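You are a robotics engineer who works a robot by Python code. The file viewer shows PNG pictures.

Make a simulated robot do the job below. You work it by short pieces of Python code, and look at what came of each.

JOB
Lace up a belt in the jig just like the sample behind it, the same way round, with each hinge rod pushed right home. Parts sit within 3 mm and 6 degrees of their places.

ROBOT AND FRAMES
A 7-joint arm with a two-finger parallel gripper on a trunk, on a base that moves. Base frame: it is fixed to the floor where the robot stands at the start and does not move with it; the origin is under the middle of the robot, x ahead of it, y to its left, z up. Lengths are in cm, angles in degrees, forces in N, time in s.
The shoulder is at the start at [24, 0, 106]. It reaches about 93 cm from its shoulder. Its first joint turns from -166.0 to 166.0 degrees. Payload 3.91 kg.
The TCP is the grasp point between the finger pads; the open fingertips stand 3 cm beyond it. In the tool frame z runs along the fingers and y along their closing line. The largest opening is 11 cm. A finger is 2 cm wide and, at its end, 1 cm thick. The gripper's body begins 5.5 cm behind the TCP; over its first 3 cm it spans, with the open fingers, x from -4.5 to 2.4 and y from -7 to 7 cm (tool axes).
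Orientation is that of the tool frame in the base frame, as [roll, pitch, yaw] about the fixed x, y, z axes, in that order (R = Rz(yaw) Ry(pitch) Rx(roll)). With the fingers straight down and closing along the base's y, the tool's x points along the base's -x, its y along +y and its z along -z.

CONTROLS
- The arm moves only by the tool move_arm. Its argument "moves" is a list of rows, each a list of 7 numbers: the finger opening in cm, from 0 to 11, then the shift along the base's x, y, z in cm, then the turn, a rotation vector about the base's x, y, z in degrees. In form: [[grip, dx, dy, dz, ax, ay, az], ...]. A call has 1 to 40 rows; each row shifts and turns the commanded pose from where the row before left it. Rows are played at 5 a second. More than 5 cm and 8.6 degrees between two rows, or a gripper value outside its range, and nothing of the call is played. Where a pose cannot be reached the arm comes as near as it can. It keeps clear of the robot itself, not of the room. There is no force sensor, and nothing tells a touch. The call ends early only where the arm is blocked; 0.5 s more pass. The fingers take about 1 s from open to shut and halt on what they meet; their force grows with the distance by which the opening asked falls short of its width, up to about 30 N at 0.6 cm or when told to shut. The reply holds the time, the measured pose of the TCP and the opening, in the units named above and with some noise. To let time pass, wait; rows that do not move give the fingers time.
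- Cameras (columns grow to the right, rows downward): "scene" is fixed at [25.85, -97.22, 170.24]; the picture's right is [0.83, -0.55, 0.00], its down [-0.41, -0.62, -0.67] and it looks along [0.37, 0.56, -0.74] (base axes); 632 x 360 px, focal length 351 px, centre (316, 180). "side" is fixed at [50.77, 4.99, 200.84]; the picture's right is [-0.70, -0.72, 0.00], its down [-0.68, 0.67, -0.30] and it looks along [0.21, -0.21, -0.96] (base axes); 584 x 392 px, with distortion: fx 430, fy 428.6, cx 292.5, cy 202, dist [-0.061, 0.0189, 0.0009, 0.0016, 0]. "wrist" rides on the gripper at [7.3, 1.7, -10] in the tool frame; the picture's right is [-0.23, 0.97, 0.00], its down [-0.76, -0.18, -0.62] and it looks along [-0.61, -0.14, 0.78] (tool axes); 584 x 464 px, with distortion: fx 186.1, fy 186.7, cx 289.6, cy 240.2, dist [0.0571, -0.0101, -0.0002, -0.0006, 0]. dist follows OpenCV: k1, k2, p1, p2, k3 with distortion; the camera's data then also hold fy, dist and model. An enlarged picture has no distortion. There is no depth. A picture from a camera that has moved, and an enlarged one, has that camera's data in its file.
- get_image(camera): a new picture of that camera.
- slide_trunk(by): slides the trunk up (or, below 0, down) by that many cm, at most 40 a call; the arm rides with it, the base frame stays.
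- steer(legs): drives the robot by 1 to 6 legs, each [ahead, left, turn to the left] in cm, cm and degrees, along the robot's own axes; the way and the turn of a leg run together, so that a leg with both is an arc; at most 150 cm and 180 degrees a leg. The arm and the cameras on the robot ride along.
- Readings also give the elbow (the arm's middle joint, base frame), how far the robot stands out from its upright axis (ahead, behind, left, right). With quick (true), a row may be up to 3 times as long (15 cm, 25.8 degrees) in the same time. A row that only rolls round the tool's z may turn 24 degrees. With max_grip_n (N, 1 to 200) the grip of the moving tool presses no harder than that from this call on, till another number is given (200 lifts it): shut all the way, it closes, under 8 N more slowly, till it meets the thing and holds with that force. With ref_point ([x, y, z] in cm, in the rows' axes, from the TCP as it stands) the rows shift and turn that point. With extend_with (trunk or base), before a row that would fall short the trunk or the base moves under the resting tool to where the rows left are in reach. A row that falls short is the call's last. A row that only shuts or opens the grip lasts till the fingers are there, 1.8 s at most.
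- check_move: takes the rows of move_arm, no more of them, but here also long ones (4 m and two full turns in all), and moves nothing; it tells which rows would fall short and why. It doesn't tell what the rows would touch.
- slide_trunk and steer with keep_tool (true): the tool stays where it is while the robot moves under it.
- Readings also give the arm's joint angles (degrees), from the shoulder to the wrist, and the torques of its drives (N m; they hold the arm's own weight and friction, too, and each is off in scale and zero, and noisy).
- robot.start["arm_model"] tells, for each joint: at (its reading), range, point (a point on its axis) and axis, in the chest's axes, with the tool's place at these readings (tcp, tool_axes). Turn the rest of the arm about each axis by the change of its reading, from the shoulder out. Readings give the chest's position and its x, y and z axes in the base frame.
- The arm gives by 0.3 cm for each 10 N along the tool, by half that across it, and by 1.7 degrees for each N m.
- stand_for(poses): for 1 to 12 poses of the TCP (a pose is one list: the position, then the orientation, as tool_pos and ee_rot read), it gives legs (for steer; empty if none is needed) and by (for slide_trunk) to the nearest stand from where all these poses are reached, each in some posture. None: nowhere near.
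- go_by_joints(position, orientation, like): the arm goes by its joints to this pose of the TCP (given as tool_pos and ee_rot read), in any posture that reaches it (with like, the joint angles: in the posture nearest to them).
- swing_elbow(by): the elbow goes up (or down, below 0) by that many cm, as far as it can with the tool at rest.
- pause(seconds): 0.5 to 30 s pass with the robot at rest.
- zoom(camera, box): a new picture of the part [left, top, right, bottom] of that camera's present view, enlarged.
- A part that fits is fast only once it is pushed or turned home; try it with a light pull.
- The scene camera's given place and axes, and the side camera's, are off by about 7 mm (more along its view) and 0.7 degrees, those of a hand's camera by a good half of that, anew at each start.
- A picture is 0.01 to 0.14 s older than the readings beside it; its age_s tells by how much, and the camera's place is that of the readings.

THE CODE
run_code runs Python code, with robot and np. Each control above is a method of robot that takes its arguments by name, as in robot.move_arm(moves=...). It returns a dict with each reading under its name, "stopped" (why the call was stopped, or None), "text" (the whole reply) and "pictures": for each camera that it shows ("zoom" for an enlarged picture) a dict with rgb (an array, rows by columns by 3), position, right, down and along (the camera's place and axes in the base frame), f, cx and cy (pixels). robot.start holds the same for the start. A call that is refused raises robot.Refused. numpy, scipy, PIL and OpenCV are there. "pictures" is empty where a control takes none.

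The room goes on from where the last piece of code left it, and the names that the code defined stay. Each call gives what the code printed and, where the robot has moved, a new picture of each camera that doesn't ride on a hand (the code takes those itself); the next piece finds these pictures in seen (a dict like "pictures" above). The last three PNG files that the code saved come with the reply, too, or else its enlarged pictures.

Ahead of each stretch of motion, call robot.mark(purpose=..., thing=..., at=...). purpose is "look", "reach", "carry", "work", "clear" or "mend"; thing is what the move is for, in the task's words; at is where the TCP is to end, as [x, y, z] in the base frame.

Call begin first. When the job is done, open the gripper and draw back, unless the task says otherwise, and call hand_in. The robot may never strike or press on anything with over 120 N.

Request:
begin()

```text
The code runs in /workdir/runs/start0.
clock: 0.0
tool_pos: [54.13, -12.2, 112.86]
ee_rot: [-179.9, 0.0, -180.0]
gripper_width: 10.99
joint angles: [-45.2, 111.2, 55.2, 119.2, 53.1, 106.6, 93.7]
joint torques: [-0.33, 12.12, -6.6, -4.16, -0.03, -0.06, -0.09]
elbow: [49.24, 21.44, 120.84]
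trunk travel left (down, up): [-57.5, 10.7]
robot x, y, heading: [0.34, 0.18, 0.1]
stands out: [59.1, 34.0, 34.0, 34.0]
chest position: [13.95, -0.03, 106.06]
chest axes: [[1.0, 0.0, 0.0], [0.0, 1.0, 0.0], [0.0, 0.0, 1.0]]
at 0 s; pictures: scene, side
```

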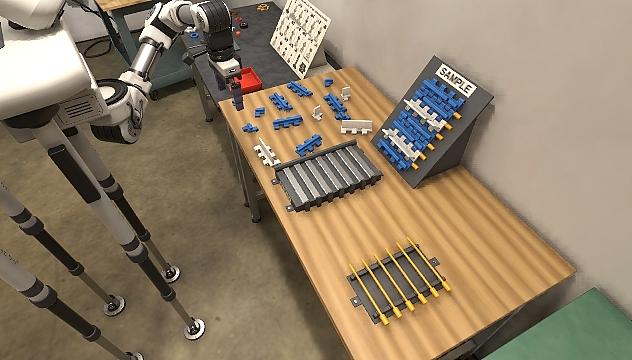

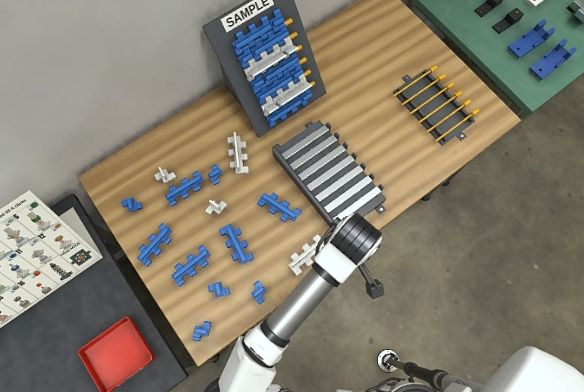

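```python
import numpy as np, cv2
from PIL import Image
print(robot.start.keys())
print(robot.start['text'])
print(robot.start['arm_model'])
for k,v in robot.start['pictures'].items():
    print(k,{a:b for a,b in v.items() if a!='rgb'})
Z={}
def zoom(name,cam,box):
    r=robot.zoom(camera=cam,box=box)
    p=r['pictures']['zoom']
    Z[name]=p
    Image.fromarray(p['rgb']).save(name+'.png')
    print(name,p['rgb'].shape,{a:b for a,b in p.items() if a!='rgb'})
    return p
zoom('s_sample','side',[205,0,335,135])
zoom('c_sample','scene',[365,55,495,185])
zoom('s_jig','side',[265,110,395,240])
```

```text
dict_keys(['stopped', 'text', 'clock', 'tool_pos', 'ee_rot', 'gripper_width', 'joint angles', 'joint torques', 'elbow', 'trunk travel left (down, up)', 'robot x, y, heading', 'stands out', 'chest position', 'chest axes', 'pictures', 'arm_model'])
clock: 0.0
tool_pos: [54.13, -12.2, 112.86]
ee_rot: [-179.9, 0.0, -180.0]
gripper_width: 10.99
joint angles: [-45.2, 111.2, 55.2, 119.2, 53.1, 106.6, 93.7]
joint torques: [-0.33, 12.12, -6.6, -4.16, -0.03, -0.06, -0.09]
elbow: [49.24, 21.44, 120.84]
trunk travel left (down, up): [-57.5, 10.7]
robot x, y, heading: [0.34, 0.18, 0.1]
stands out: [59.1, 34.0, 34.0, 34.0]
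chest position: [13.95, -0.03, 106.06]
chest axes: [[1.0, 0.0, 0.0], [0.0, 1.0, 0.0], [0.0, 0.0, 1.0]]
{'at': [-45.24, 111.25, 55.22, 119.24, 53.06, 106.64, 93.66], 'range': [[-164.0, 164.0], [-66.0, 124.0], [-147.0, 147.0], [2.0, 147.0], [-164.0, 164.0], [-115.0, 115.0], [-172.0, 172.0]], 'point': [[10.0, 0.0, 10.0], [10.0, 0.0, 0.0], [17.09, 7.15, 3.91], [35.17, 21.27, 14.92], [38.65, 11.04, 20.26], [40.15, -12.36, 27.28], [40.15, -12.37, 20.28]], 'axis': [[0.0, 0.0, -1.0], [0.71, -0.7042, 0.0], [0.6563, 0.6618, 0.3624], [0.6147, -0.1904, -0.7655], [0.0612, -0.956, 0.2869], [0.9979, 0.064, 0.0004], [0.0004, -0.0005, -1.0]], 'slides': [False, False, False, False, False, False, False], 'tcp': [40.16, -12.37, 6.78], 'tool_axes': [[-1.0, -0.0002, -0.0004], [-0.0002, 1.0, -0.0005], [0.0004, -0.0005, -1.0]]}
scene {'position': array([ 25.85, -97.22, 170.24]), 'right': array([ 0.833 , -0.5533,  0.    ]), 'down': array([-0.411 , -0.6186, -0.6696]), 'along': array([ 0.3705,  0.5578, -0.7427]), 'f': 351.2, 'cx': 316.0, 'cy': 180.0, 'age_s': 0.04}
wrist {'position': array([ 46.81, -10.59, 122.78]), 'right': array([ 0.2274,  0.9738, -0.0011]), 'down': array([ 0.7628, -0.1773,  0.6219]), 'along': array([ 0.6054, -0.1422, -0.783 ]), 'f': 186.1, 'cx': 289.6, 'cy': 240.2, 'fy': 186.7, 'dist': array([ 0.0571, -0.0101, -0.0002, -0.0006,  0.    ]), 'model': 'radial', 'age_s': 0.022}
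side {'position': array([ 50.77,   4.99, 200.84]), 'right': array([-0.6974, -0.7167,  0.    ]), 'down': array([-0.6847,  0.6662, -0.2956]), 'along': array([ 0.2119, -0.2062, -0.9553]), 'f': 430.0, 'cx': 292.5, 'cy': 202.0, 'fy': 428.6, 'dist': array([-0.061 ,  0.0189,  0.0009,  0.0016,  0.    ]), 'model': 'radial', 'age_s': 0.014}
s_sample (391, 584, 3) {'position': array([ 50.77,   4.99, 200.84]), 'right': array([-0.6974, -0.7167,  0.    ]), 'down': array([-0.6847,  0.6662, -0.2956]), 'along': array([ 0.2119, -0.2062, -0.9553]), 'f': 1212.1, 'cx': 357.1, 'cy': 581.3, 'age_s': 0.014}
c_sample (360, 632, 3) {'position': array([ 25.85, -97.22, 170.24]), 'right': array([ 0.833 , -0.5533,  0.    ]), 'down': array([-0.411 , -0.6186, -0.6696]), 'along': array([ 0.3705,  0.5578, -0.7427]), 'f': 972.7, 'cx': 0.3, 'cy': 346.2, 'age_s': 0.04}
s_jig (391, 584, 3) {'position': array([ 50.77,   4.99, 200.84]), 'right': array([-0.6974, -0.7167,  0.    ]), 'down': array([-0.6847,  0.6662, -0.2956]), 'along': array([ 0.2119, -0.2062, -0.9553]), 'f': 1284.6, 'cx': 179.4, 'cy': 277.2, 'age_s': 0.014}
at 0 s; pictures: s_sample.png, c_sample.png, s_jig.png
```

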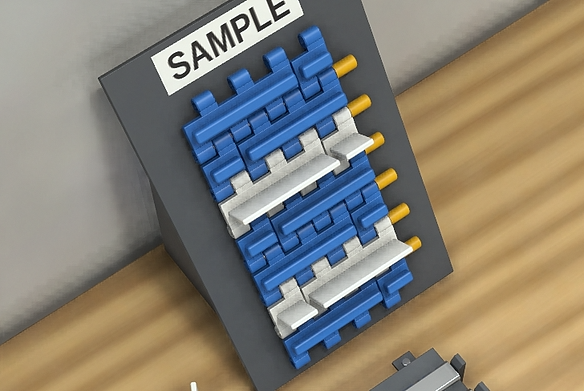

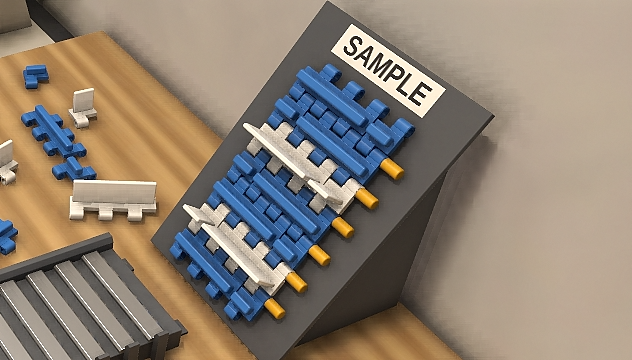

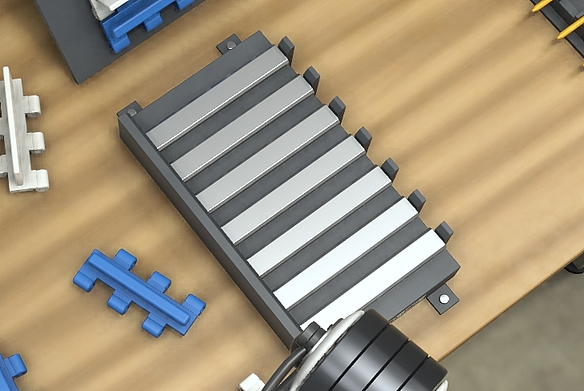

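```python
zoom('s_sample_top','side',[222,5,312,65])
zoom('s_sample_mid','side',[232,40,322,100])
zoom('s_sample_bot','side',[240,75,330,135])
```

```text
s_sample_top (391, 584, 3) {'position': array([ 50.77,   4.99, 200.84]), 'right': array([-0.6974, -0.7167,  0.    ]), 'down': array([-0.6847,  0.6662, -0.2956]), 'along': array([ 0.2119, -0.2062, -0.9553]), 'f': 2698.1, 'cx': 455.7, 'cy': 1260.1, 'age_s': 0.014}
s_sample_mid (391, 584, 3) {'position': array([ 50.77,   4.99, 200.84]), 'right': array([-0.6974, -0.7167,  0.    ]), 'down': array([-0.6847,  0.6662, -0.2956]), 'along': array([ 0.2119, -0.2062, -0.9553]), 'f': 2732.4, 'cx': 392.3, 'cy': 1044.4, 'age_s': 0.014}
s_sample_bot (391, 584, 3) {'position': array([ 50.77,   4.99, 200.84]), 'right': array([-0.6974, -0.7167,  0.    ]), 'down': array([-0.6847,  0.6662, -0.2956]), 'along': array([ 0.2119, -0.2062, -0.9553]), 'f': 2759.7, 'cx': 341.1, 'cy': 823.6, 'age_s': 0.014}
at 0 s; pictures: s_sample_top.png, s_sample_mid.png, s_sample_bot.png
```

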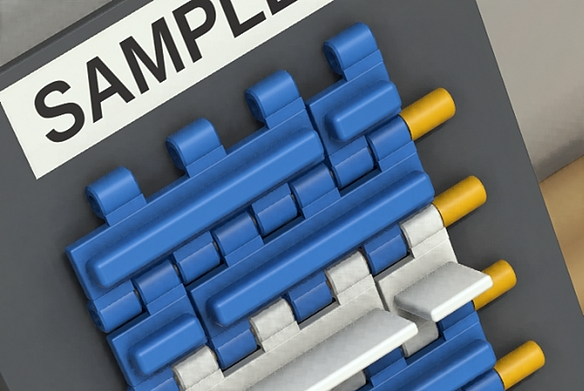

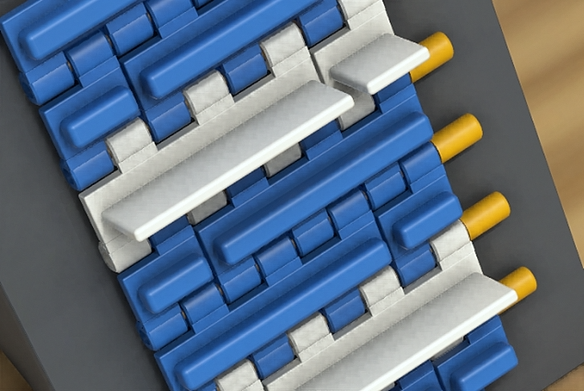

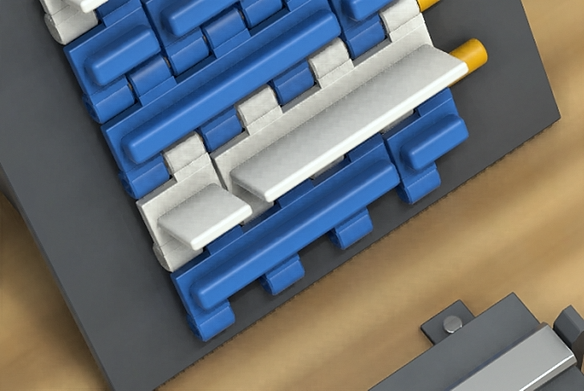

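```python
zoom('c_jig','scene',[265,135,395,215])
zoom('c_rods','scene',[335,235,465,330])
zoom('c_parts','scene',[235,70,385,175])
```

```text
c_jig (360, 632, 3) {'position': array([ 25.85, -97.22, 170.24]), 'right': array([ 0.833 , -0.5533,  0.    ]), 'down': array([-0.411 , -0.6186, -0.6696]), 'along': array([ 0.3705,  0.5578, -0.7427]), 'f': 1580.6, 'cx': 253.0, 'cy': 202.5, 'age_s': 0.04}
c_rods (360, 632, 3) {'position': array([ 25.85, -97.22, 170.24]), 'right': array([ 0.833 , -0.5533,  0.    ]), 'down': array([-0.411 , -0.6186, -0.6696]), 'along': array([ 0.3705,  0.5578, -0.7427]), 'f': 1331.0, 'cx': -2.3, 'cy': -208.4, 'age_s': 0.04}
c_parts (360, 632, 3) {'position': array([ 25.85, -97.22, 170.24]), 'right': array([ 0.833 , -0.5533,  0.    ]), 'down': array([-0.411 , -0.6186, -0.6696]), 'along': array([ 0.3705,  0.5578, -0.7427]), 'f': 1204.3, 'cx': 336.6, 'cy': 377.1, 'age_s': 0.04}
at 0 s; pictures: c_jig.png, c_rods.png, c_parts.png
```

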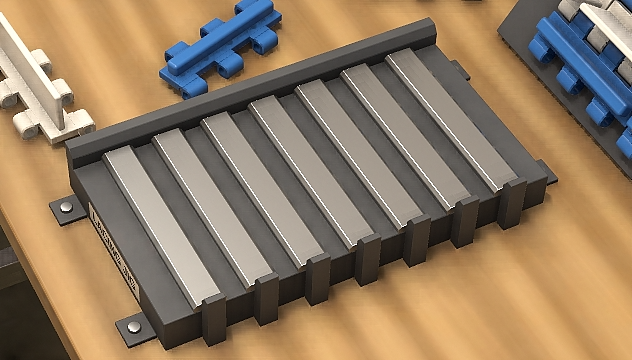

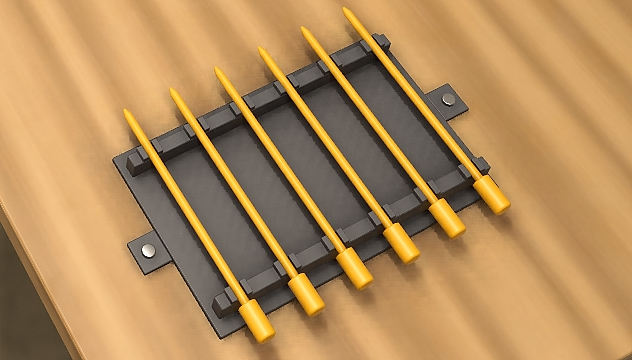

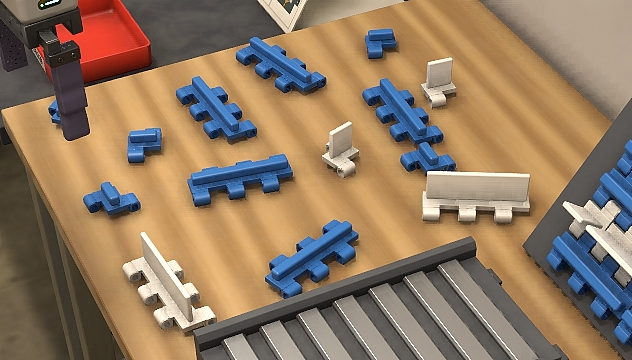

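```python
zoom('s_parts1','side',[110,125,260,225])
zoom('s_parts2','side',[125,215,330,350])
r=robot.get_image(camera='wrist')
Z['w0']=r['pictures']['wrist']
Image.fromarray(Z['w0']['rgb']).save('w0.png')
```

```text
s_parts1 (391, 584, 3) {'position': array([ 50.77,   4.99, 200.84]), 'right': array([-0.6974, -0.7167,  0.    ]), 'down': array([-0.6847,  0.6662, -0.2956]), 'along': array([ 0.2119, -0.2062, -0.9553]), 'f': 1644.4, 'cx': 708.3, 'cy': 301.1, 'age_s': 0.014}
s_parts2 (391, 584, 3) {'position': array([ 50.77,   4.99, 200.84]), 'right': array([-0.6974, -0.7167,  0.    ]), 'down': array([-0.6847,  0.6662, -0.2956]), 'along': array([ 0.2119, -0.2062, -0.9553]), 'f': 1206.5, 'cx': 478.2, 'cy': -34.2, 'age_s': 0.014}
at 0 s; pictures: s_parts1.png, s_parts2.png, w0.png
```

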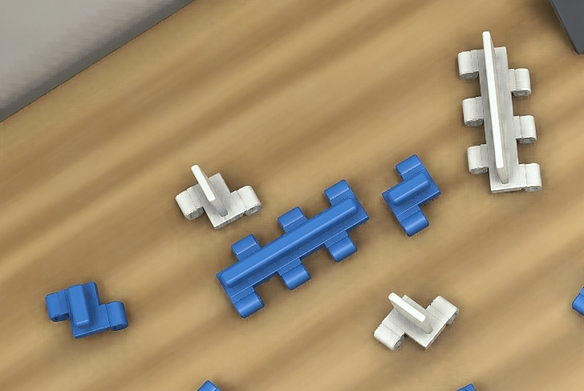

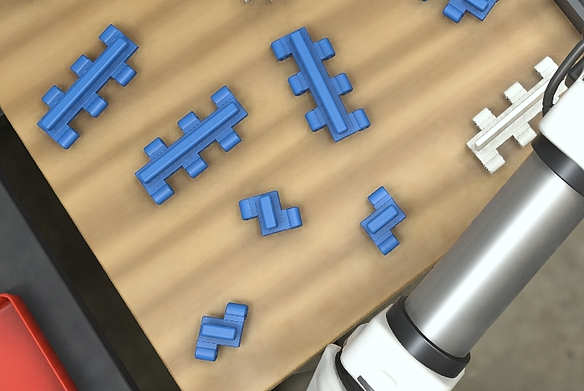

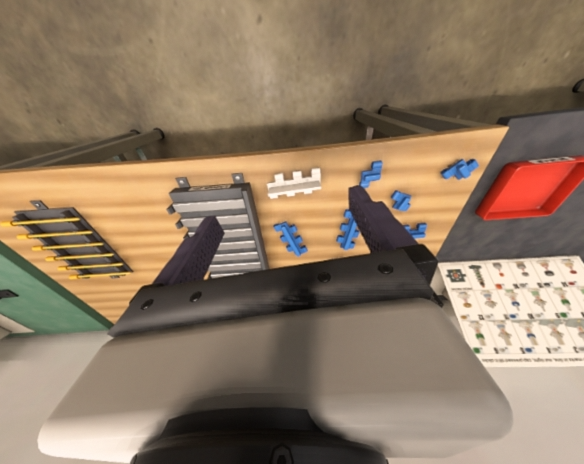

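```python
zoom('c_jig_a','scene',[265,160,370,220])
zoom('c_jig_b','scene',[300,135,405,195])
zoom('s_jig_a','side',[265,110,362,175])
```

```text
c_jig_a (360, 632, 3) {'position': array([ 25.85, -97.22, 170.24]), 'right': array([ 0.833 , -0.5533,  0.    ]), 'down': array([-0.411 , -0.6186, -0.6696]), 'along': array([ 0.3705,  0.5578, -0.7427]), 'f': 2107.5, 'cx': 307.0, 'cy': 120.0, 'age_s': 0.04}
c_jig_b (360, 632, 3) {'position': array([ 25.85, -97.22, 170.24]), 'right': array([ 0.833 , -0.5533,  0.    ]), 'down': array([-0.411 , -0.6186, -0.6696]), 'along': array([ 0.3705,  0.5578, -0.7427]), 'f': 2107.5, 'cx': 97.0, 'cy': 270.0, 'age_s': 0.04}
s_jig_a (391, 584, 3) {'position': array([ 50.77,   4.99, 200.84]), 'right': array([-0.6974, -0.7167,  0.    ]), 'down': array([-0.6847,  0.6662, -0.2956]), 'along': array([ 0.2119, -0.2062, -0.9553]), 'f': 2562.3, 'cx': 166.4, 'cy': 552.6, 'age_s': 0.014}
at 0 s; pictures: c_jig_a.png, c_jig_b.png, s_jig_a.png
```

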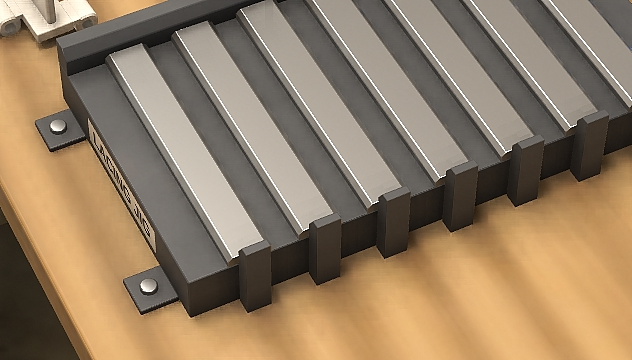

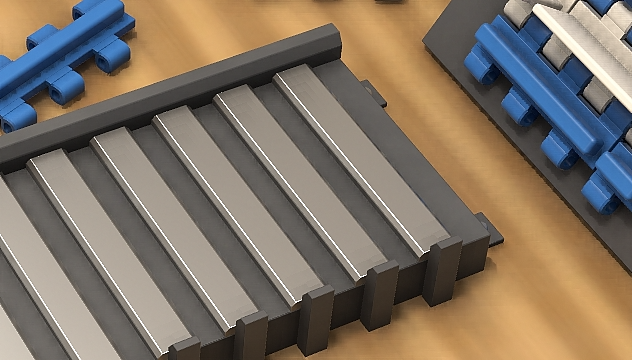

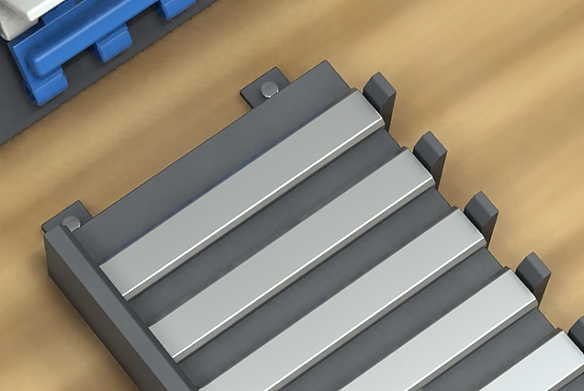

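```python
zoom('s_jig_b','side',[300,165,397,230])
zoom('s_rods','side',[375,60,497,150])
zoom('w_jig','wrist',[150,160,290,280])
```

```text
s_jig_b (391, 584, 3) {'position': array([ 50.77,   4.99, 200.84]), 'right': array([-0.6974, -0.7167,  0.    ]), 'down': array([-0.6847,  0.6662, -0.2956]), 'along': array([ 0.2119, -0.2062, -0.9553]), 'f': 2572.6, 'cx': -44.1, 'cy': 222.7, 'age_s': 0.014}
s_rods (391, 584, 3) {'position': array([ 50.77,   4.99, 200.84]), 'right': array([-0.6974, -0.7167,  0.    ]), 'down': array([-0.6847,  0.6662, -0.2956]), 'along': array([ 0.2119, -0.2062, -0.9553]), 'f': 1811.4, 'cx': -320.4, 'cy': 611.7, 'age_s': 0.014}
w_jig (462, 584, 3) {'position': array([ 46.81, -10.59, 122.78]), 'right': array([ 0.2274,  0.9738, -0.0011]), 'down': array([ 0.7628, -0.1773,  0.6219]), 'along': array([ 0.6054, -0.1422, -0.783 ]), 'f': 724.1, 'cx': 554.9, 'cy': 307.9, 'age_s': 0.022}
at 0 s; pictures: s_jig_b.png, s_rods.png, w_jig.png
```

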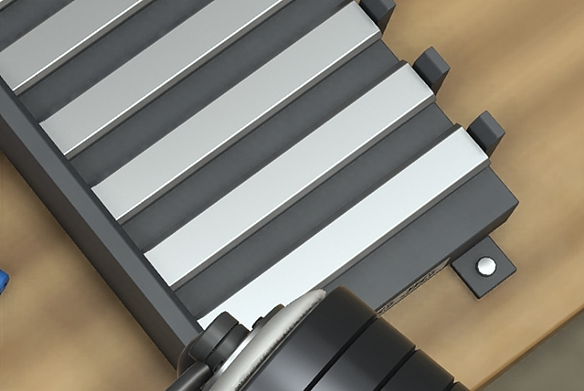

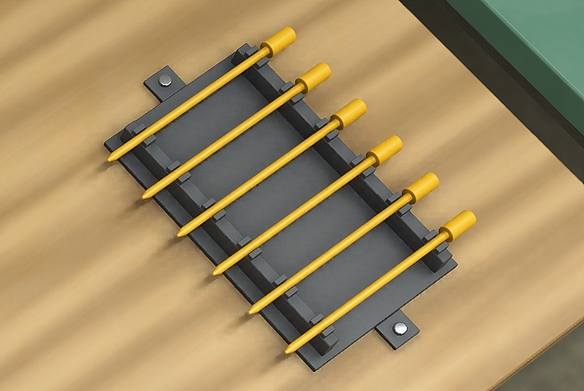

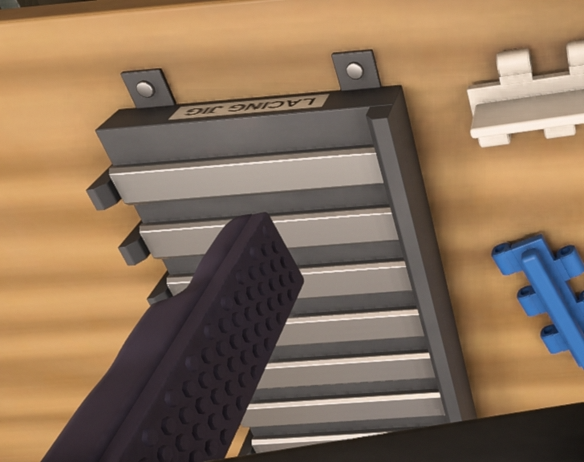

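```python
def ray(p,uv):
    u,v=uv
    if 'dist' in p:
        K=np.array([[p['f'],0,p['cx']],[0,p.get('fy',p['f']),p['cy']],[0,0,1]])
        x,y=cv2.undistortPoints(np.array([[[u,v]]],float),K,np.array(p['dist'],float))[0,0]
    else:
        x=(u-p['cx'])/p['f']; y=(v-p['cy'])/p['f']
    d=x*np.array(p['right'])+y*np.array(p['down'])+np.array(p['along'])
    return np.array(p['position'],float),d/np.linalg.norm(d)
def proj(p,X):
    X=np.atleast_2d(np.array(X,float))-np.array(p['position'])
    x=X@np.array(p['right']);y=X@np.array(p['down']);z=X@np.array(p['along'])
    x=x/z;y=y/z
    if 'dist' in p:
        k1,k2,p1,p2,k3=p['dist'];r2=x*x+y*y
        s=1+k1*r2+k2*r2*r2+k3*r2**3
        x,y=x*s+2*p1*x*y+p2*(r2+2*x*x),y*s+p1*(r2+2*y*y)+2*p2*x*y
    return np.stack([p['f']*x+p['cx'],p.get('fy',p['f'])*y+p['cy']],1)
def tri(*obs):
    A=np.zeros((3,3));b=np.zeros(3);rs=[]
    for p,uv in obs:
        if isinstance(p,str):p=Z[p]
        o,d=ray(p,uv);M=np.eye(3)-np.outer(d,d);A+=M;b+=M@o;rs.append((o,M))
    X=np.linalg.solve(A,b)
    return X,[round(float(np.linalg.norm(M@(X-o))),2) for o,M in rs]
def onz(p,uv,z):
    if isinstance(p,str):p=Z[p]
    o,d=ray(p,uv);return o+d*(z-o[2])/d[2]
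np.set_printoptions(precision=2,suppress=True,linewidth=150)
print(tri(('c_jig_a',(149,286)),('s_jig_b',(486,265)),('w_jig',(145,89))))
print(tri(('c_jig_a',(149,286)),('s_jig_b',(486,265))))
print(tri(('c_jig_a',(57,126)),('w_jig',(355,70))))
print(tri(('c_rods',(148,250)),('s_rods',(400,328))))
print(tri(('c_rods',(448,99)),('s_rods',(165,79))))
print('rod tips')
for a,b in zip([(125,109),(171,88),(217,68),(260,47),(303,27),(345,7)],[(286,353),(250,314),(214,275),(178,236),(143,198),(109,160)]):
    print(tri(('c_rods',a),('s_rods',b)))
print('jig corners')
print(tri(('c_jig_a',(188,283)),('s_jig_b',(519,202)),('w_jig',(96,130))))
print(tri(('c_jig_b',(490,236)),('s_jig_a',(326,59))))
```

```text
(array([ 56.95, -36.89,  82.88]), [0.82, 0.84, 0.03])
(array([ 56.97, -36.88,  82.87]), [0.83, 0.83])
(array([ 57.94, -24.59,  83.37]), [0.5, 0.5])
(array([ 55.55, -72.02,  82.85]), [0.69, 0.69])
(array([ 80.83, -75.22,  82.98]), [0.7, 0.7])
rod tips
(array([ 59.85, -63.51,  84.81]), [0.64, 0.64])
(array([ 63.6 , -64.  ,  84.81]), [0.62, 0.62])
(array([ 67.42, -64.54,  84.75]), [0.59, 0.59])
(array([ 71.2 , -64.97,  84.82]), [0.62, 0.62])
(array([ 74.99, -65.45,  84.85]), [0.61, 0.61])
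(array([ 78.75, -65.93,  84.97]), [0.61, 0.61])
jig corners
(array([ 57.86, -39.42,  85.18]), [0.78, 0.82, 0.05])
(array([ 88.58, -43.36,  85.33]), [0.82, 0.82])
at 0 s; pictures: none, as the robot has not moved
```

```python
zoom('c_m1','scene',[235,125,340,185])
zoom('c_m2','scene',[290,85,395,145])
zoom('w_m1','wrist',[245,160,343,260])
```

```text
c_m1 (360, 632, 3) {'position': array([ 25.85, -97.22, 170.24]), 'right': array([ 0.83, -0.55,  0.  ]), 'down': array([-0.41, -0.62, -0.67]), 'along': array([ 0.37,  0.56, -0.74]), 'f': 2107.5, 'cx': 487.0, 'cy': 330.0, 'age_s': 0.04}
c_m2 (360, 632, 3) {'position': array([ 25.85, -97.22, 170.24]), 'right': array([ 0.83, -0.55,  0.  ]), 'down': array([-0.41, -0.62, -0.67]), 'along': array([ 0.37,  0.56, -0.74]), 'f': 2107.5, 'cx': 157.0, 'cy': 570.0, 'age_s': 0.04}
w_m1 (462, 584, 3) {'position': array([ 46.81, -10.59, 122.78]), 'right': array([ 0.23,  0.97, -0.  ]), 'down': array([ 0.76, -0.18,  0.62]), 'along': array([ 0.61, -0.14, -0.78]), 'f': 870.1, 'cx': 271.4, 'cy': 370.0, 'age_s': 0.022}
at 0 s; pictures: c_m1.png, c_m2.png, w_m1.png
```

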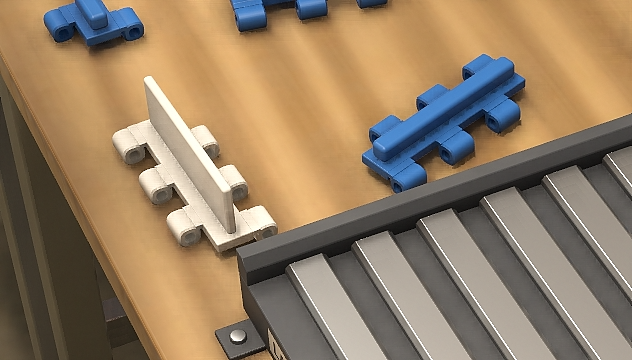

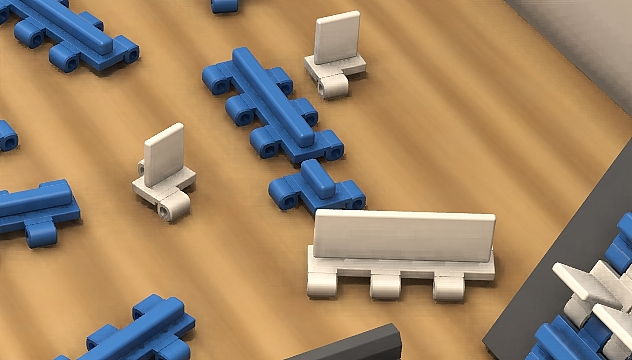

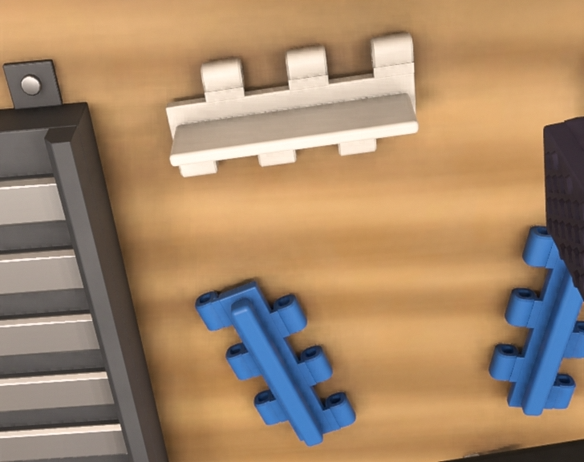

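```python
zoom('s_m1','side',[210,185,307,268])
zoom('c_grip','scene',[190,55,295,115])
zoom('w_m2','wrist',[335,145,433,250])
```

```text
s_m1 (391, 584, 3) {'position': array([ 50.77,   4.99, 200.84]), 'right': array([-0.7 , -0.72,  0.  ]), 'down': array([-0.68,  0.67, -0.3 ]), 'along': array([ 0.21, -0.21, -0.96]), 'f': 2013.0, 'cx': 451.8, 'cy': 80.1, 'age_s': 0.014}
c_grip (360, 632, 3) {'position': array([ 25.85, -97.22, 170.24]), 'right': array([ 0.83, -0.55,  0.  ]), 'down': array([-0.41, -0.62, -0.67]), 'along': array([ 0.37,  0.56, -0.74]), 'f': 2107.5, 'cx': 757.0, 'cy': 750.0, 'age_s': 0.04}
w_m2 (462, 584, 3) {'position': array([ 46.81, -10.59, 122.78]), 'right': array([ 0.23,  0.97, -0.  ]), 'down': array([ 0.76, -0.18,  0.62]), 'along': array([ 0.61, -0.14, -0.78]), 'f': 834.2, 'cx': -120.9, 'cy': 418.2, 'age_s': 0.022}
at 0 s; pictures: s_m1.png, c_grip.png, w_m2.png
```

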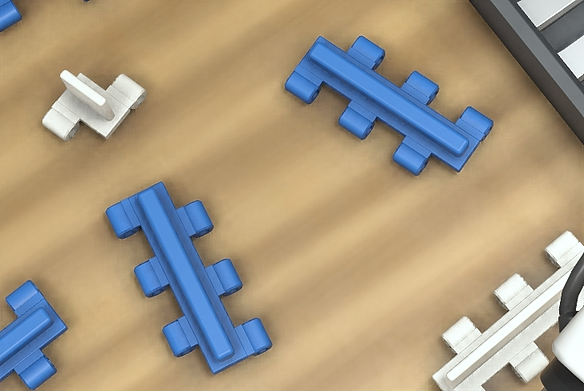

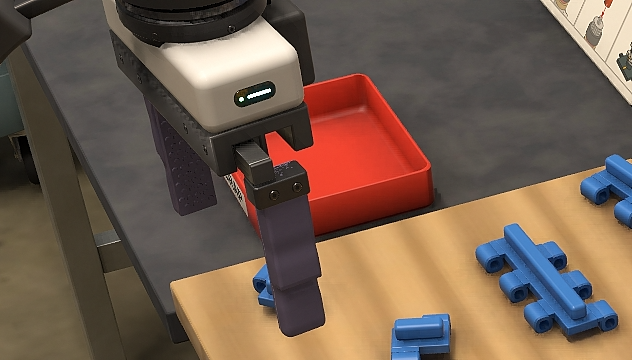

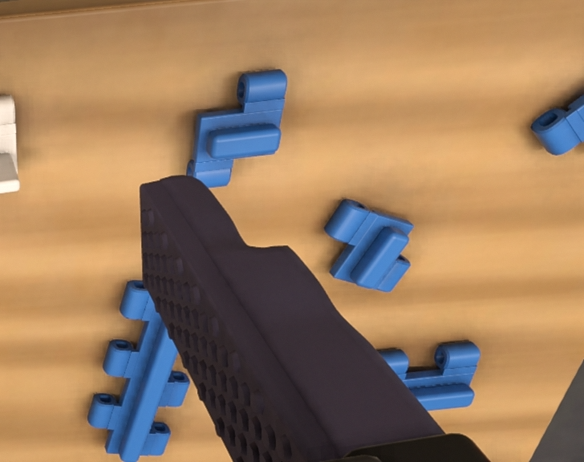

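```python
zoom('w_rods','wrist',[0,190,140,290])
zoom('s_corner','side',[160,305,257,370])
zoom('w_corner','wrist',[420,110,518,190])
```

```text
w_rods (462, 584, 3) {'position': array([ 46.81, -10.59, 122.78]), 'right': array([ 0.23,  0.97, -0.  ]), 'down': array([ 0.76, -0.18,  0.62]), 'along': array([ 0.61, -0.14, -0.78]), 'f': 875.2, 'cx': 1263.4, 'cy': 231.7, 'age_s': 0.022}
s_corner (391, 584, 3) {'position': array([ 50.77,   4.99, 200.84]), 'right': array([-0.7 , -0.72,  0.  ]), 'down': array([-0.68,  0.67, -0.3 ]), 'along': array([ 0.21, -0.21, -0.96]), 'f': 2502.6, 'cx': 787.7, 'cy': -603.8, 'age_s': 0.014}
w_corner (462, 584, 3) {'position': array([ 46.81, -10.59, 122.78]), 'right': array([ 0.23,  0.97, -0.  ]), 'down': array([ 0.76, -0.18,  0.62]), 'along': array([ 0.61, -0.14, -0.78]), 'f': 1113.1, 'cx': -727.6, 'cy': 744.1, 'age_s': 0.022}
at 0 s; pictures: w_rods.png, s_corner.png, w_corner.png
```

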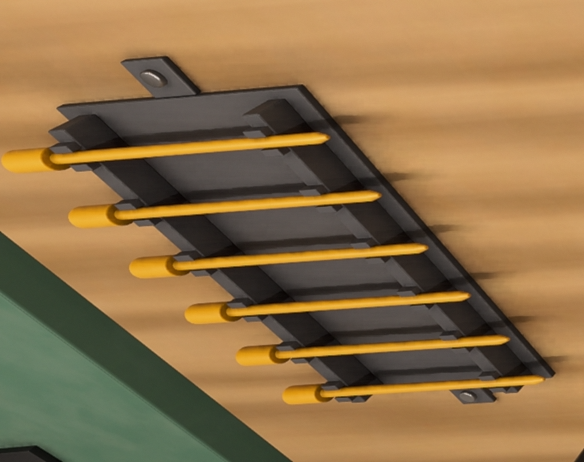

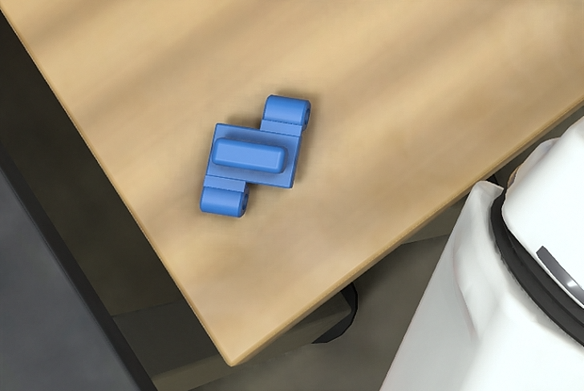

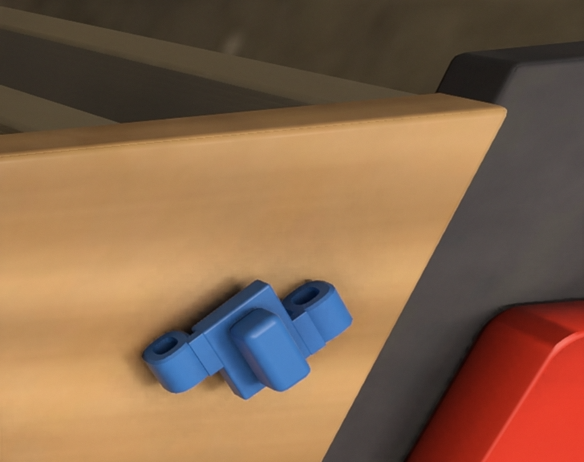

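```python
from scipy.spatial.transform import Rotation as Rot
from scipy.optimize import least_squares
def camof(n): return {'c':'scene','s':'side','w':'wrist'}[n[0]]
def corr(p,c):
    # c: [dx,dy,dz (cam axes, cm), rx,ry,rz (deg, cam axes)]
    R=np.stack([p['right'],p['down'],p['along']],1).astype(float)
    U,_,Vt=np.linalg.svd(R);R=U@Vt
    q=dict(p);q['position']=np.array(p['position'])+R@np.array(c[:3])
    R2=R@Rot.from_rotvec(np.radians(c[3:6])).as_matrix()
    q['right'],q['down'],q['along']=R2[:,0],R2[:,1],R2[:,2]
    return q
OBS={
'jNR':[('c_jig_a',(149,286)),('s_jig_b',(486,265)),('w_jig',(145,89))],
'jNL':[('c_jig_a',(57,126)),('w_jig',(355,70)),('c_m1',(237,336))],
'rN':[('c_rods',(148,250)),('s_rods',(400,328)),('w_rods',(153,77))],
'rF':[('c_rods',(448,99)),('s_rods',(165,79)),('w_rods',(470,395))],
'jcNR':[('c_jig_a',(188,283)),('s_jig_b',(519,202)),('w_jig',(96,130))],
'jcFR':[('c_jig_b',(490,236)),('s_jig_a',(326,59))],
'tcNL':[('c_grip',(171,283)),('s_corner',(230,363)),('w_corner',(506,110))],
'wf1':[('c_m2',(493,215)),('s_parts1',(486,33))],
'wf2':[('c_m2',(316,210)),('s_parts1',(505,181))],
'ws1':[('c_m2',(357,11)),('s_parts1',(195,166))],
'ws2':[('c_m2',(181,124)),('s_m1',(64,72))],
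'wn':[('c_m1',(149,76)),('w_m1',(416,126)),('s_m1',(448,377))],
}
for i,(a,b,c) in enumerate(zip([(125,109),(171,88),(217,68),(260,47),(303,27),(345,7)],[(286,353),(250,314),(214,275),(178,236),(143,198),(109,160)],[(328,138),(380,196),(427,248),(469,296),(509,340),(544,380)])):
    OBS['tip%d'%i]=[('c_rods',a),('s_rods',b),('w_rods',c)]
names=list(OBS)
X0=np.array([tri(*OBS[n])[0] for n in names])
cams=['scene','side','wrist']
def res(x,verbose=False):
    C={c:x[6*i:6*i+6] for i,c in enumerate(cams)}
    X=x[18:].reshape(-1,3);r=[]
    for n,P in zip(names,X):
        for im,uv in OBS[n]:
            e=proj(corr(Z[im],C[camof(im)]),P)[0]-uv
            if verbose: print(n,im,e)
            r+=list(e/1.5)
    for c,s in zip(cams,[0.6,0.6,0.3]):
        r+=list(C[c]/np.array([s,s,s*1.5,s,s,s]))
    return np.array(r)
sol=least_squares(res,np.r_[np.zeros(18),X0.ravel()],loss='soft_l1')
res(sol.x,True)
CC={c:sol.x[6*i:6*i+6] for i,c in enumerate(cams)}
print(CC)
for n,P in zip(names,sol.x[18:].reshape(-1,3)):print(n,P)
```

```text
jNR c_jig_a [ 0.57 -0.1 ]
jNR s_jig_b [0.45 0.78]
jNR w_jig [0.12 0.39]
jNL c_jig_a [ 0.19 -0.13]
jNL w_jig [-0.07 -0.46]
jNL c_m1 [ 0.19 -0.13]
rN c_rods [0.09 0.14]
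rN s_rods [1.1  1.35]
rN w_rods [0.29 0.98]
rF c_rods [0.42 0.33]
rF s_rods [0.08 1.81]
rF w_rods [0.05 1.14]
jcNR c_jig_a [ 0.67 -0.25]
jcNR s_jig_b [-0.17  0.41]
jcNR w_jig [-0.39 -0.35]
jcFR c_jig_b [ 1.15 -0.46]
jcFR s_jig_a [0.34 1.06]
tcNL c_grip [-0.14 -0.45]
tcNL s_corner [-0.25 -0.29]
tcNL w_corner [-0.17 -0.34]
wf1 c_m2 [ 0. -0.]
wf1 s_parts1 [0.   0.01]
wf2 c_m2 [-2.14  0.61]
wf2 s_parts1 [ -0.65 -13.27]
ws1 c_m2 [ 0.53 -0.25]
ws1 s_parts1 [0.21 0.6 ]
ws2 c_m2 [ 0.23 -0.1 ]
ws2 s_m1 [0.09 0.21]
wn c_m1 [-0.81  1.13]
wn w_m1 [0.79 0.96]
wn s_m1 [ 0.51 -0.27]
tip0 c_rods [-0.02 -0.16]
tip0 s_rods [-0.12 -0.4 ]
tip0 w_rods [-0.04 -0.34]
tip1 c_rods [-0.15 -0.18]
tip1 s_rods [-0.58 -0.86]
tip1 w_rods [-0.23 -0.7 ]
tip2 c_rods [-0.63  0.05]
tip2 s_rods [-0.47 -1.23]
tip2 w_rods [-0.11 -0.43]
tip3 c_rods [-0.36 -0.03]
tip3 s_rods [ 0.1  -0.61]
tip3 w_rods [ 0.13 -0.2 ]
tip4 c_rods [-0.41  0.04]
tip4 s_rods [-0.35 -0.68]
tip4 w_rods [-0.14 -0.31]
tip5 c_rods [-0.67  0.52]
tip5 s_rods [-0.44 -0.38]
tip5 w_rods [-0.1   0.26]
{'scene': array([ 0.2 ,  0.64,  0.18, -0.11,  0.73,  0.4 ]), 'side': array([-0.02, -0.24,  0.57, -0.12,  0.34,  0.16]), 'wrist': array([ 0.12,  0.01, -0.49, -0.15, -0.02, -0.42])}
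jNR [ 57.28 -37.85  81.96]
jNL [ 58.91 -25.34  81.89]
rN [ 55.46 -73.05  82.17]
rF [ 80.88 -76.53  82.03]
jcNR [ 58.18 -40.41  84.34]
jcFR [ 89.03 -44.64  84.22]
tcNL [62.09 28.   80.7 ]
wf1 [102.86 -23.11  86.23]
wf2 [ 93.66 -16.64  86.41]
ws1 [109.93  -0.31  86.08]
ws2 [92.2  -4.16 86.05]
wn [63.28 -7.79 86.07]
tip0 [ 59.93 -64.57  84.08]
tip1 [ 63.72 -65.09  84.05]
tip2 [ 67.53 -65.68  83.98]
tip3 [ 71.3  -66.15  84.03]
tip4 [ 75.13 -66.67  84.01]
tip5 [ 78.9  -67.19  84.05]
at 0 s; pictures: none, as the robot has not moved
```

```python
Z['s0']=robot.start['pictures']['side'];Z['c0']=robot.start['pictures']['scene']
def cam(n): return corr(Z[n],CC[camof(n)])
def ortho(p,org,yaw,xr,yr,z,s=20,grid=1,fn=None):
    # image: up = +u (local x), left = +v (local y)
    us=np.arange(xr[1],xr[0],-1/s);vs=np.arange(yr[1],yr[0],-1/s)
    U,V=np.meshgrid(us,vs,indexing='ij')
    c,sn=np.cos(np.radians(yaw)),np.sin(np.radians(yaw))
    P=np.stack([org[0]+c*U-sn*V,org[1]+sn*U+c*V,np.full_like(U,z)],-1).reshape(-1,3)
    uv=proj(p,P).reshape(U.shape+(2,)).astype(np.float32)
    im=cv2.remap(p['rgb'],uv[...,0],uv[...,1],cv2.INTER_CUBIC)
    if grid:
        ov=im.copy()
        for u in np.arange(np.ceil(xr[0]/grid)*grid,xr[1],grid):
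            r=int(round((xr[1]-u)*s));cv2.line(ov,(0,r),(im.shape[1],r),(255,0,0),1);cv2.putText(im,'%g'%u,(2,r-2),0,0.35,(255,255,0),1)
        for v in np.arange(np.ceil(yr[0]/grid)*grid,yr[1],grid):
            k=int(round((yr[1]-v)*s));cv2.line(ov,(k,0),(k,im.shape[0]),(255,0,0),1);cv2.putText(im,'%g'%v,(k+2,10),0,0.35,(255,255,0),1)
        im=cv2.addWeighted(im,0.7,ov,0.3,0)
    if fn: Image.fromarray(im).save(fn)
    return im
ortho(cam('s0'),(0,0),0,(20,130),(-100,45),83,s=7,grid=10,fn='map.png')
zoom('c_robot','scene',[0,0,300,360])
zoom('s_robot','side',[280,190,584,392])
```

```text
c_robot (360, 632, 3) {'position': array([ 25.85, -97.22, 170.24]), 'right': array([ 0.83, -0.55,  0.  ]), 'down': array([-0.41, -0.62, -0.67]), 'along': array([ 0.37,  0.56, -0.74]), 'f': 351.2, 'cx': 316.0, 'cy': 180.0, 'age_s': 0.04}
s_robot (391, 584, 3) {'position': array([ 50.77,   4.99, 200.84]), 'right': array([-0.7 , -0.72,  0.  ]), 'down': array([-0.68,  0.67, -0.3 ]), 'along': array([ 0.21, -0.21, -0.96]), 'f': 802.5, 'cx': 23.8, 'cy': 24.1, 'age_s': 0.014}
at 0 s; pictures: map.png, c_robot.png, s_robot.png
```

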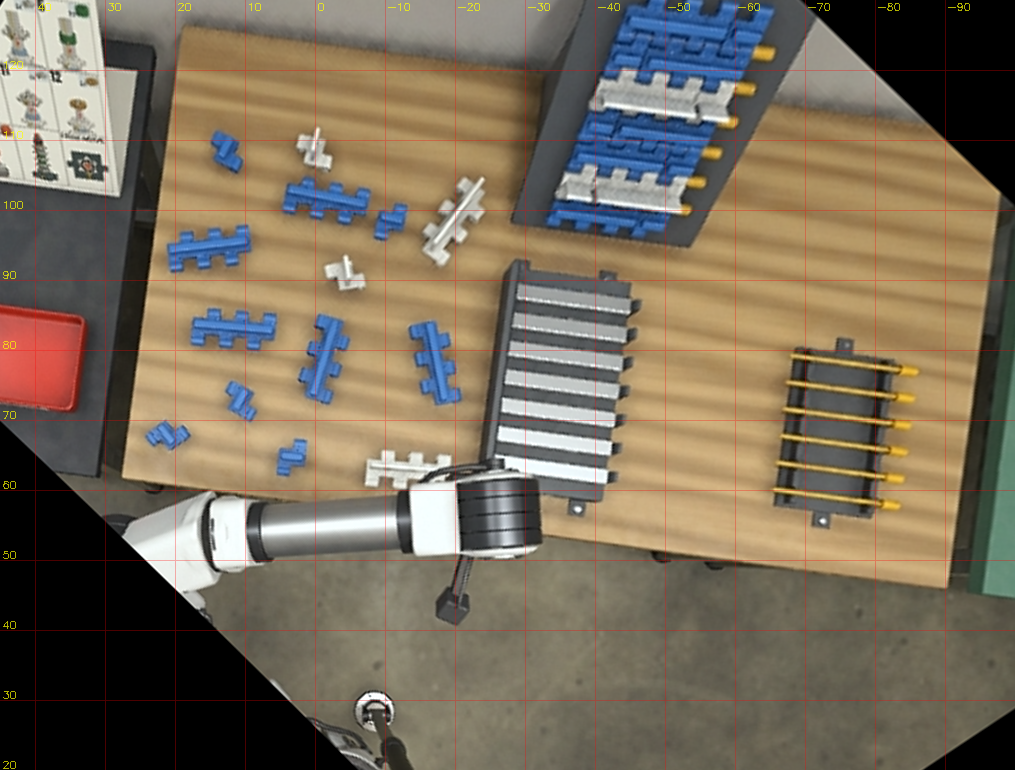

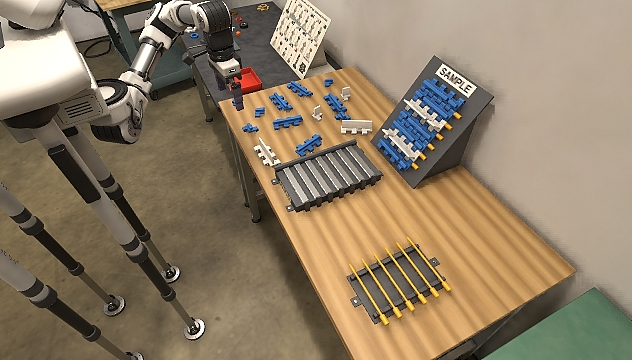

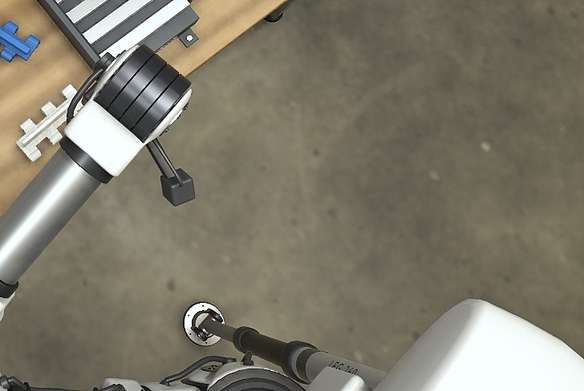

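```python
lib=r'''
import numpy as np, cv2
from scipy.spatial.transform import Rotation as Rot
from scipy.optimize import least_squares
def box(u0,u1,v0,v1,z0,z1):
    return np.array([[u,v,z] for u in(u0,u1) for v in(v0,v1) for z in(z0,z1)],float)
_S=np.array([[np.cos(a)*np.cos(e),np.sin(a)*np.cos(e),np.sin(e)] for e in np.radians([0,30,60]) for a in np.radians(np.arange(0,360,30))]+[[0,0,1]])
def rbox(hu,hv,z0,z1,r):
    P=[]
    for su in(-1,1):
        for sv in(-1,1):
            m=(_S[:,0]*su>=-1e-6)&(_S[:,1]*sv>=-1e-6)
            P.append(np.array([su*(hu-r),sv*(hv-r),z1-r])+r*_S[m])
            Q=np.array([su*(hu-r),sv*(hv-r),z0])+r*_S[m&(_S[:,2]<1e-6)]
            P.append(Q)
    return np.vstack(P)
def cyl(uc,zc,r,v0,v1,n=24,ch=0.0):
    a=np.arange(n)*2*np.pi/n
    if ch>0:
        return np.vstack([np.stack([uc+rr*np.cos(a),np.full(n,v),zc+rr*np.sin(a)],1) for v,rr in((v0,r-ch),(v0+ch,r),(v1-ch,r),(v1,r-ch))])
    return np.vstack([np.stack([uc+r*np.cos(a),np.full(n,v),zc+r*np.sin(a)],1) for v in(v0,v1)])
def module(n,white,D):
    # origin: centre, at the height of the hinge axes
    s=D['s'];hl=n*s-D['gap'];P=[]
    P.append(box(-D['pw'],D['pw'],-hl,hl,D['pb'],D['pt']))
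    for k in range(2*n):
        sg=1 if k%2 else -1
        vc=n*s-(k+0.5)*s
        v0,v1=vc-D['kw'],vc+D['kw']
        P.append(np.vstack([cyl(sg*D['hp'],0,D['kr'],v0,v1,ch=0.05),cyl(sg*(D['hp']-D['ko']),0,D['kr'],v0,v1,ch=0.05)]))
        P.append(box(sg*D['pw']*0.9,sg*(D['hp']-D['ko']),v0,v1,D['pb'],D['pt']))
    if white: P.append(rbox(D['fw'],n*s-D['fi'],D['pt'],D['fh'],min(D['fr'],D['fw']-0.01)))
    else: P.append(rbox(D['rw'],n*s-D['ri'],D['pt'],D['rh'],D['rr']))
    return P
def sdpoly(pts,poly):
    h=cv2.convexHull(poly.astype(np.float32),returnPoints=False)[:,0]
    H=poly[h];E=np.roll(H,-1,0)-H;L=np.linalg.norm(E,axis=1);m=L>1e-4
    H=H[m];E=E[m]/L[m,None];N=np.stack([E[:,1],-E[:,0]],1)
    c=H.mean(0)
    if ((H-c)*N).sum()<0:N=-N
    return (pts@N.T-(H*N).sum(1)).max(1)
def contour_pts(F,thr=0.0):
    # sub-pixel crossings of F (inside > thr)
    G=F-thr;out=[]
    a,b=G[:,:-1],G[:,1:];r,c=np.nonzero(a*b<0);t=a[r,c]/(a[r,c]-b[r,c]);out.append(np.stack([c+t,r],1))
    a,b=G[:-1],G[1:];r,c=np.nonzero(a*b<0);t=a[r,c]/(a[r,c]-b[r,c]);out.append(np.stack([c,r+t],1))
    return np.vstack(out)
'''
open('lib.py','w').write(lib);exec(lib)
D=dict(s=1.95,gap=0.05,pw=1.15,pb=0.2,pt=0.75,kw=0.8,hp=2.1,kr=0.75,ko=0.0,rw=0.6,ri=0.4,rh=1.9,rr=0.25,fw=0.3,fi=0.4,fh=3.9,fr=0.15)
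def pose_T(x,y,z,yaw,rx=0,ry=0):
    T=np.eye(4);T[:3,:3]=Rot.from_euler('xyz',[rx,ry,yaw],degrees=True).as_matrix();T[:3,3]=[x,y,z];return T
def tf(T,P): return np.atleast_2d(P)@T[:3,:3].T+T[:3,3]
def sdmodel(p,prims,T,pts):
    return np.min([sdpoly(pts,proj(p,tf(T,P))) for P in prims],0)
def blueF(rgb):
    f=cv2.GaussianBlur(rgb.astype(np.float32),(0,0),0.7)
    return f[...,2]-f[...,0]
def overlay(p,items,fn=None,up=2,pts=None,crop=None):
    im=cv2.resize(p['rgb'],None,fx=up,fy=up,interpolation=cv2.INTER_CUBIC)
    for prims,T in items:
        for P in prims:
            q=(proj(p,tf(T,P))+0.5)*up-0.5
            h=cv2.convexHull(q.astype(np.float32))
            cv2.polylines(im,[np.round(h*16).astype(np.int32)],True,(255,0,0),1,cv2.LINE_AA,4)
    if pts is not None:
        for q in (pts+0.5)*up-0.5: cv2.circle(im,(int(round(q[0])),int(round(q[1]))),0,(0,255,0),-1)
    if crop is not None: im=im[crop[1]*up:crop[3]*up,crop[0]*up:crop[2]*up]
    if fn: Image.fromarray(im).save(fn)
    return im
# rough poses from the map: (n, white, x, y, direction of the rib)
def mp(c,r): return 130-r/7,45-c/7
raw={'L1':(3,0,(424,324),(445,402)),'L2':(3,0,(331,317),(317,401)),'L3':(3,0,(191,327),(276,331)),'L4':(3,0,(168,254),(250,242)),'L5':(3,0,(285,195),(368,206)),
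'S1':(1,0,(279,456),(305,459)),'S2':(1,0,(231,406),(251,394)),'S3':(1,0,(160,426),(174,446)),'S4':(1,0,(215,157),(238,146)),'S5':(1,0,(378,218),(403,225)),
'WL1':(3,1,(367,468),(452,471)),'WL2':(3,1,(430,255),(477,187)),'WS1':(1,1,(344,262),(345,288)),'WS2':(1,1,(314,137),(313,163))}
MOD={}
for k,(n,w,a,b) in raw.items():
    a=np.array(mp(*a));b=np.array(mp(*b));d=a-b
    yaw=(np.degrees(np.arctan2(d[1],d[0]))-90+90)%180-90
    MOD[k]=dict(n=n,w=w,p=np.r_[(a+b)/2,82.3,yaw])
    print(k,MOD[k]['p'])
items=lambda:[(module(m['n'],m['w'],D),pose_T(*m['p'])) for m in MOD.values()]
overlay(cam('s_m1'),items(),'o1.png');overlay(cam('s_parts1'),items(),'o2.png');overlay(cam('s_parts2'),items(),'o3.png');
```

```text
L1 [ 78.14 -17.07  82.3  -74.93]
L2 [78.71 -1.29 82.3  80.54]
L3 [83.   11.64 82.3  -2.69]
L4 [94.57 15.14 82.3   8.33]
L5 [101.36  -1.64  82.3   -7.55]
S1 [64.64  3.29 82.3  -6.58]
S2 [72.86 10.57 82.3  30.96]
S3 [ 67.71  21.14  82.3  -55.01]
S4 [108.36  12.64  82.3   25.56]
S5 [ 98.36 -10.79  82.3  -15.64]
WL1 [ 62.93 -13.5   82.3   -2.02]
WL2 [ 98.43 -19.79  82.3   55.35]
WS1 [ 90.71  -4.21  82.3  -87.8 ]
WS2 [108.57   0.21  82.3   87.8 ]
at 0 s; pictures: o1.png, o2.png, o3.png
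```

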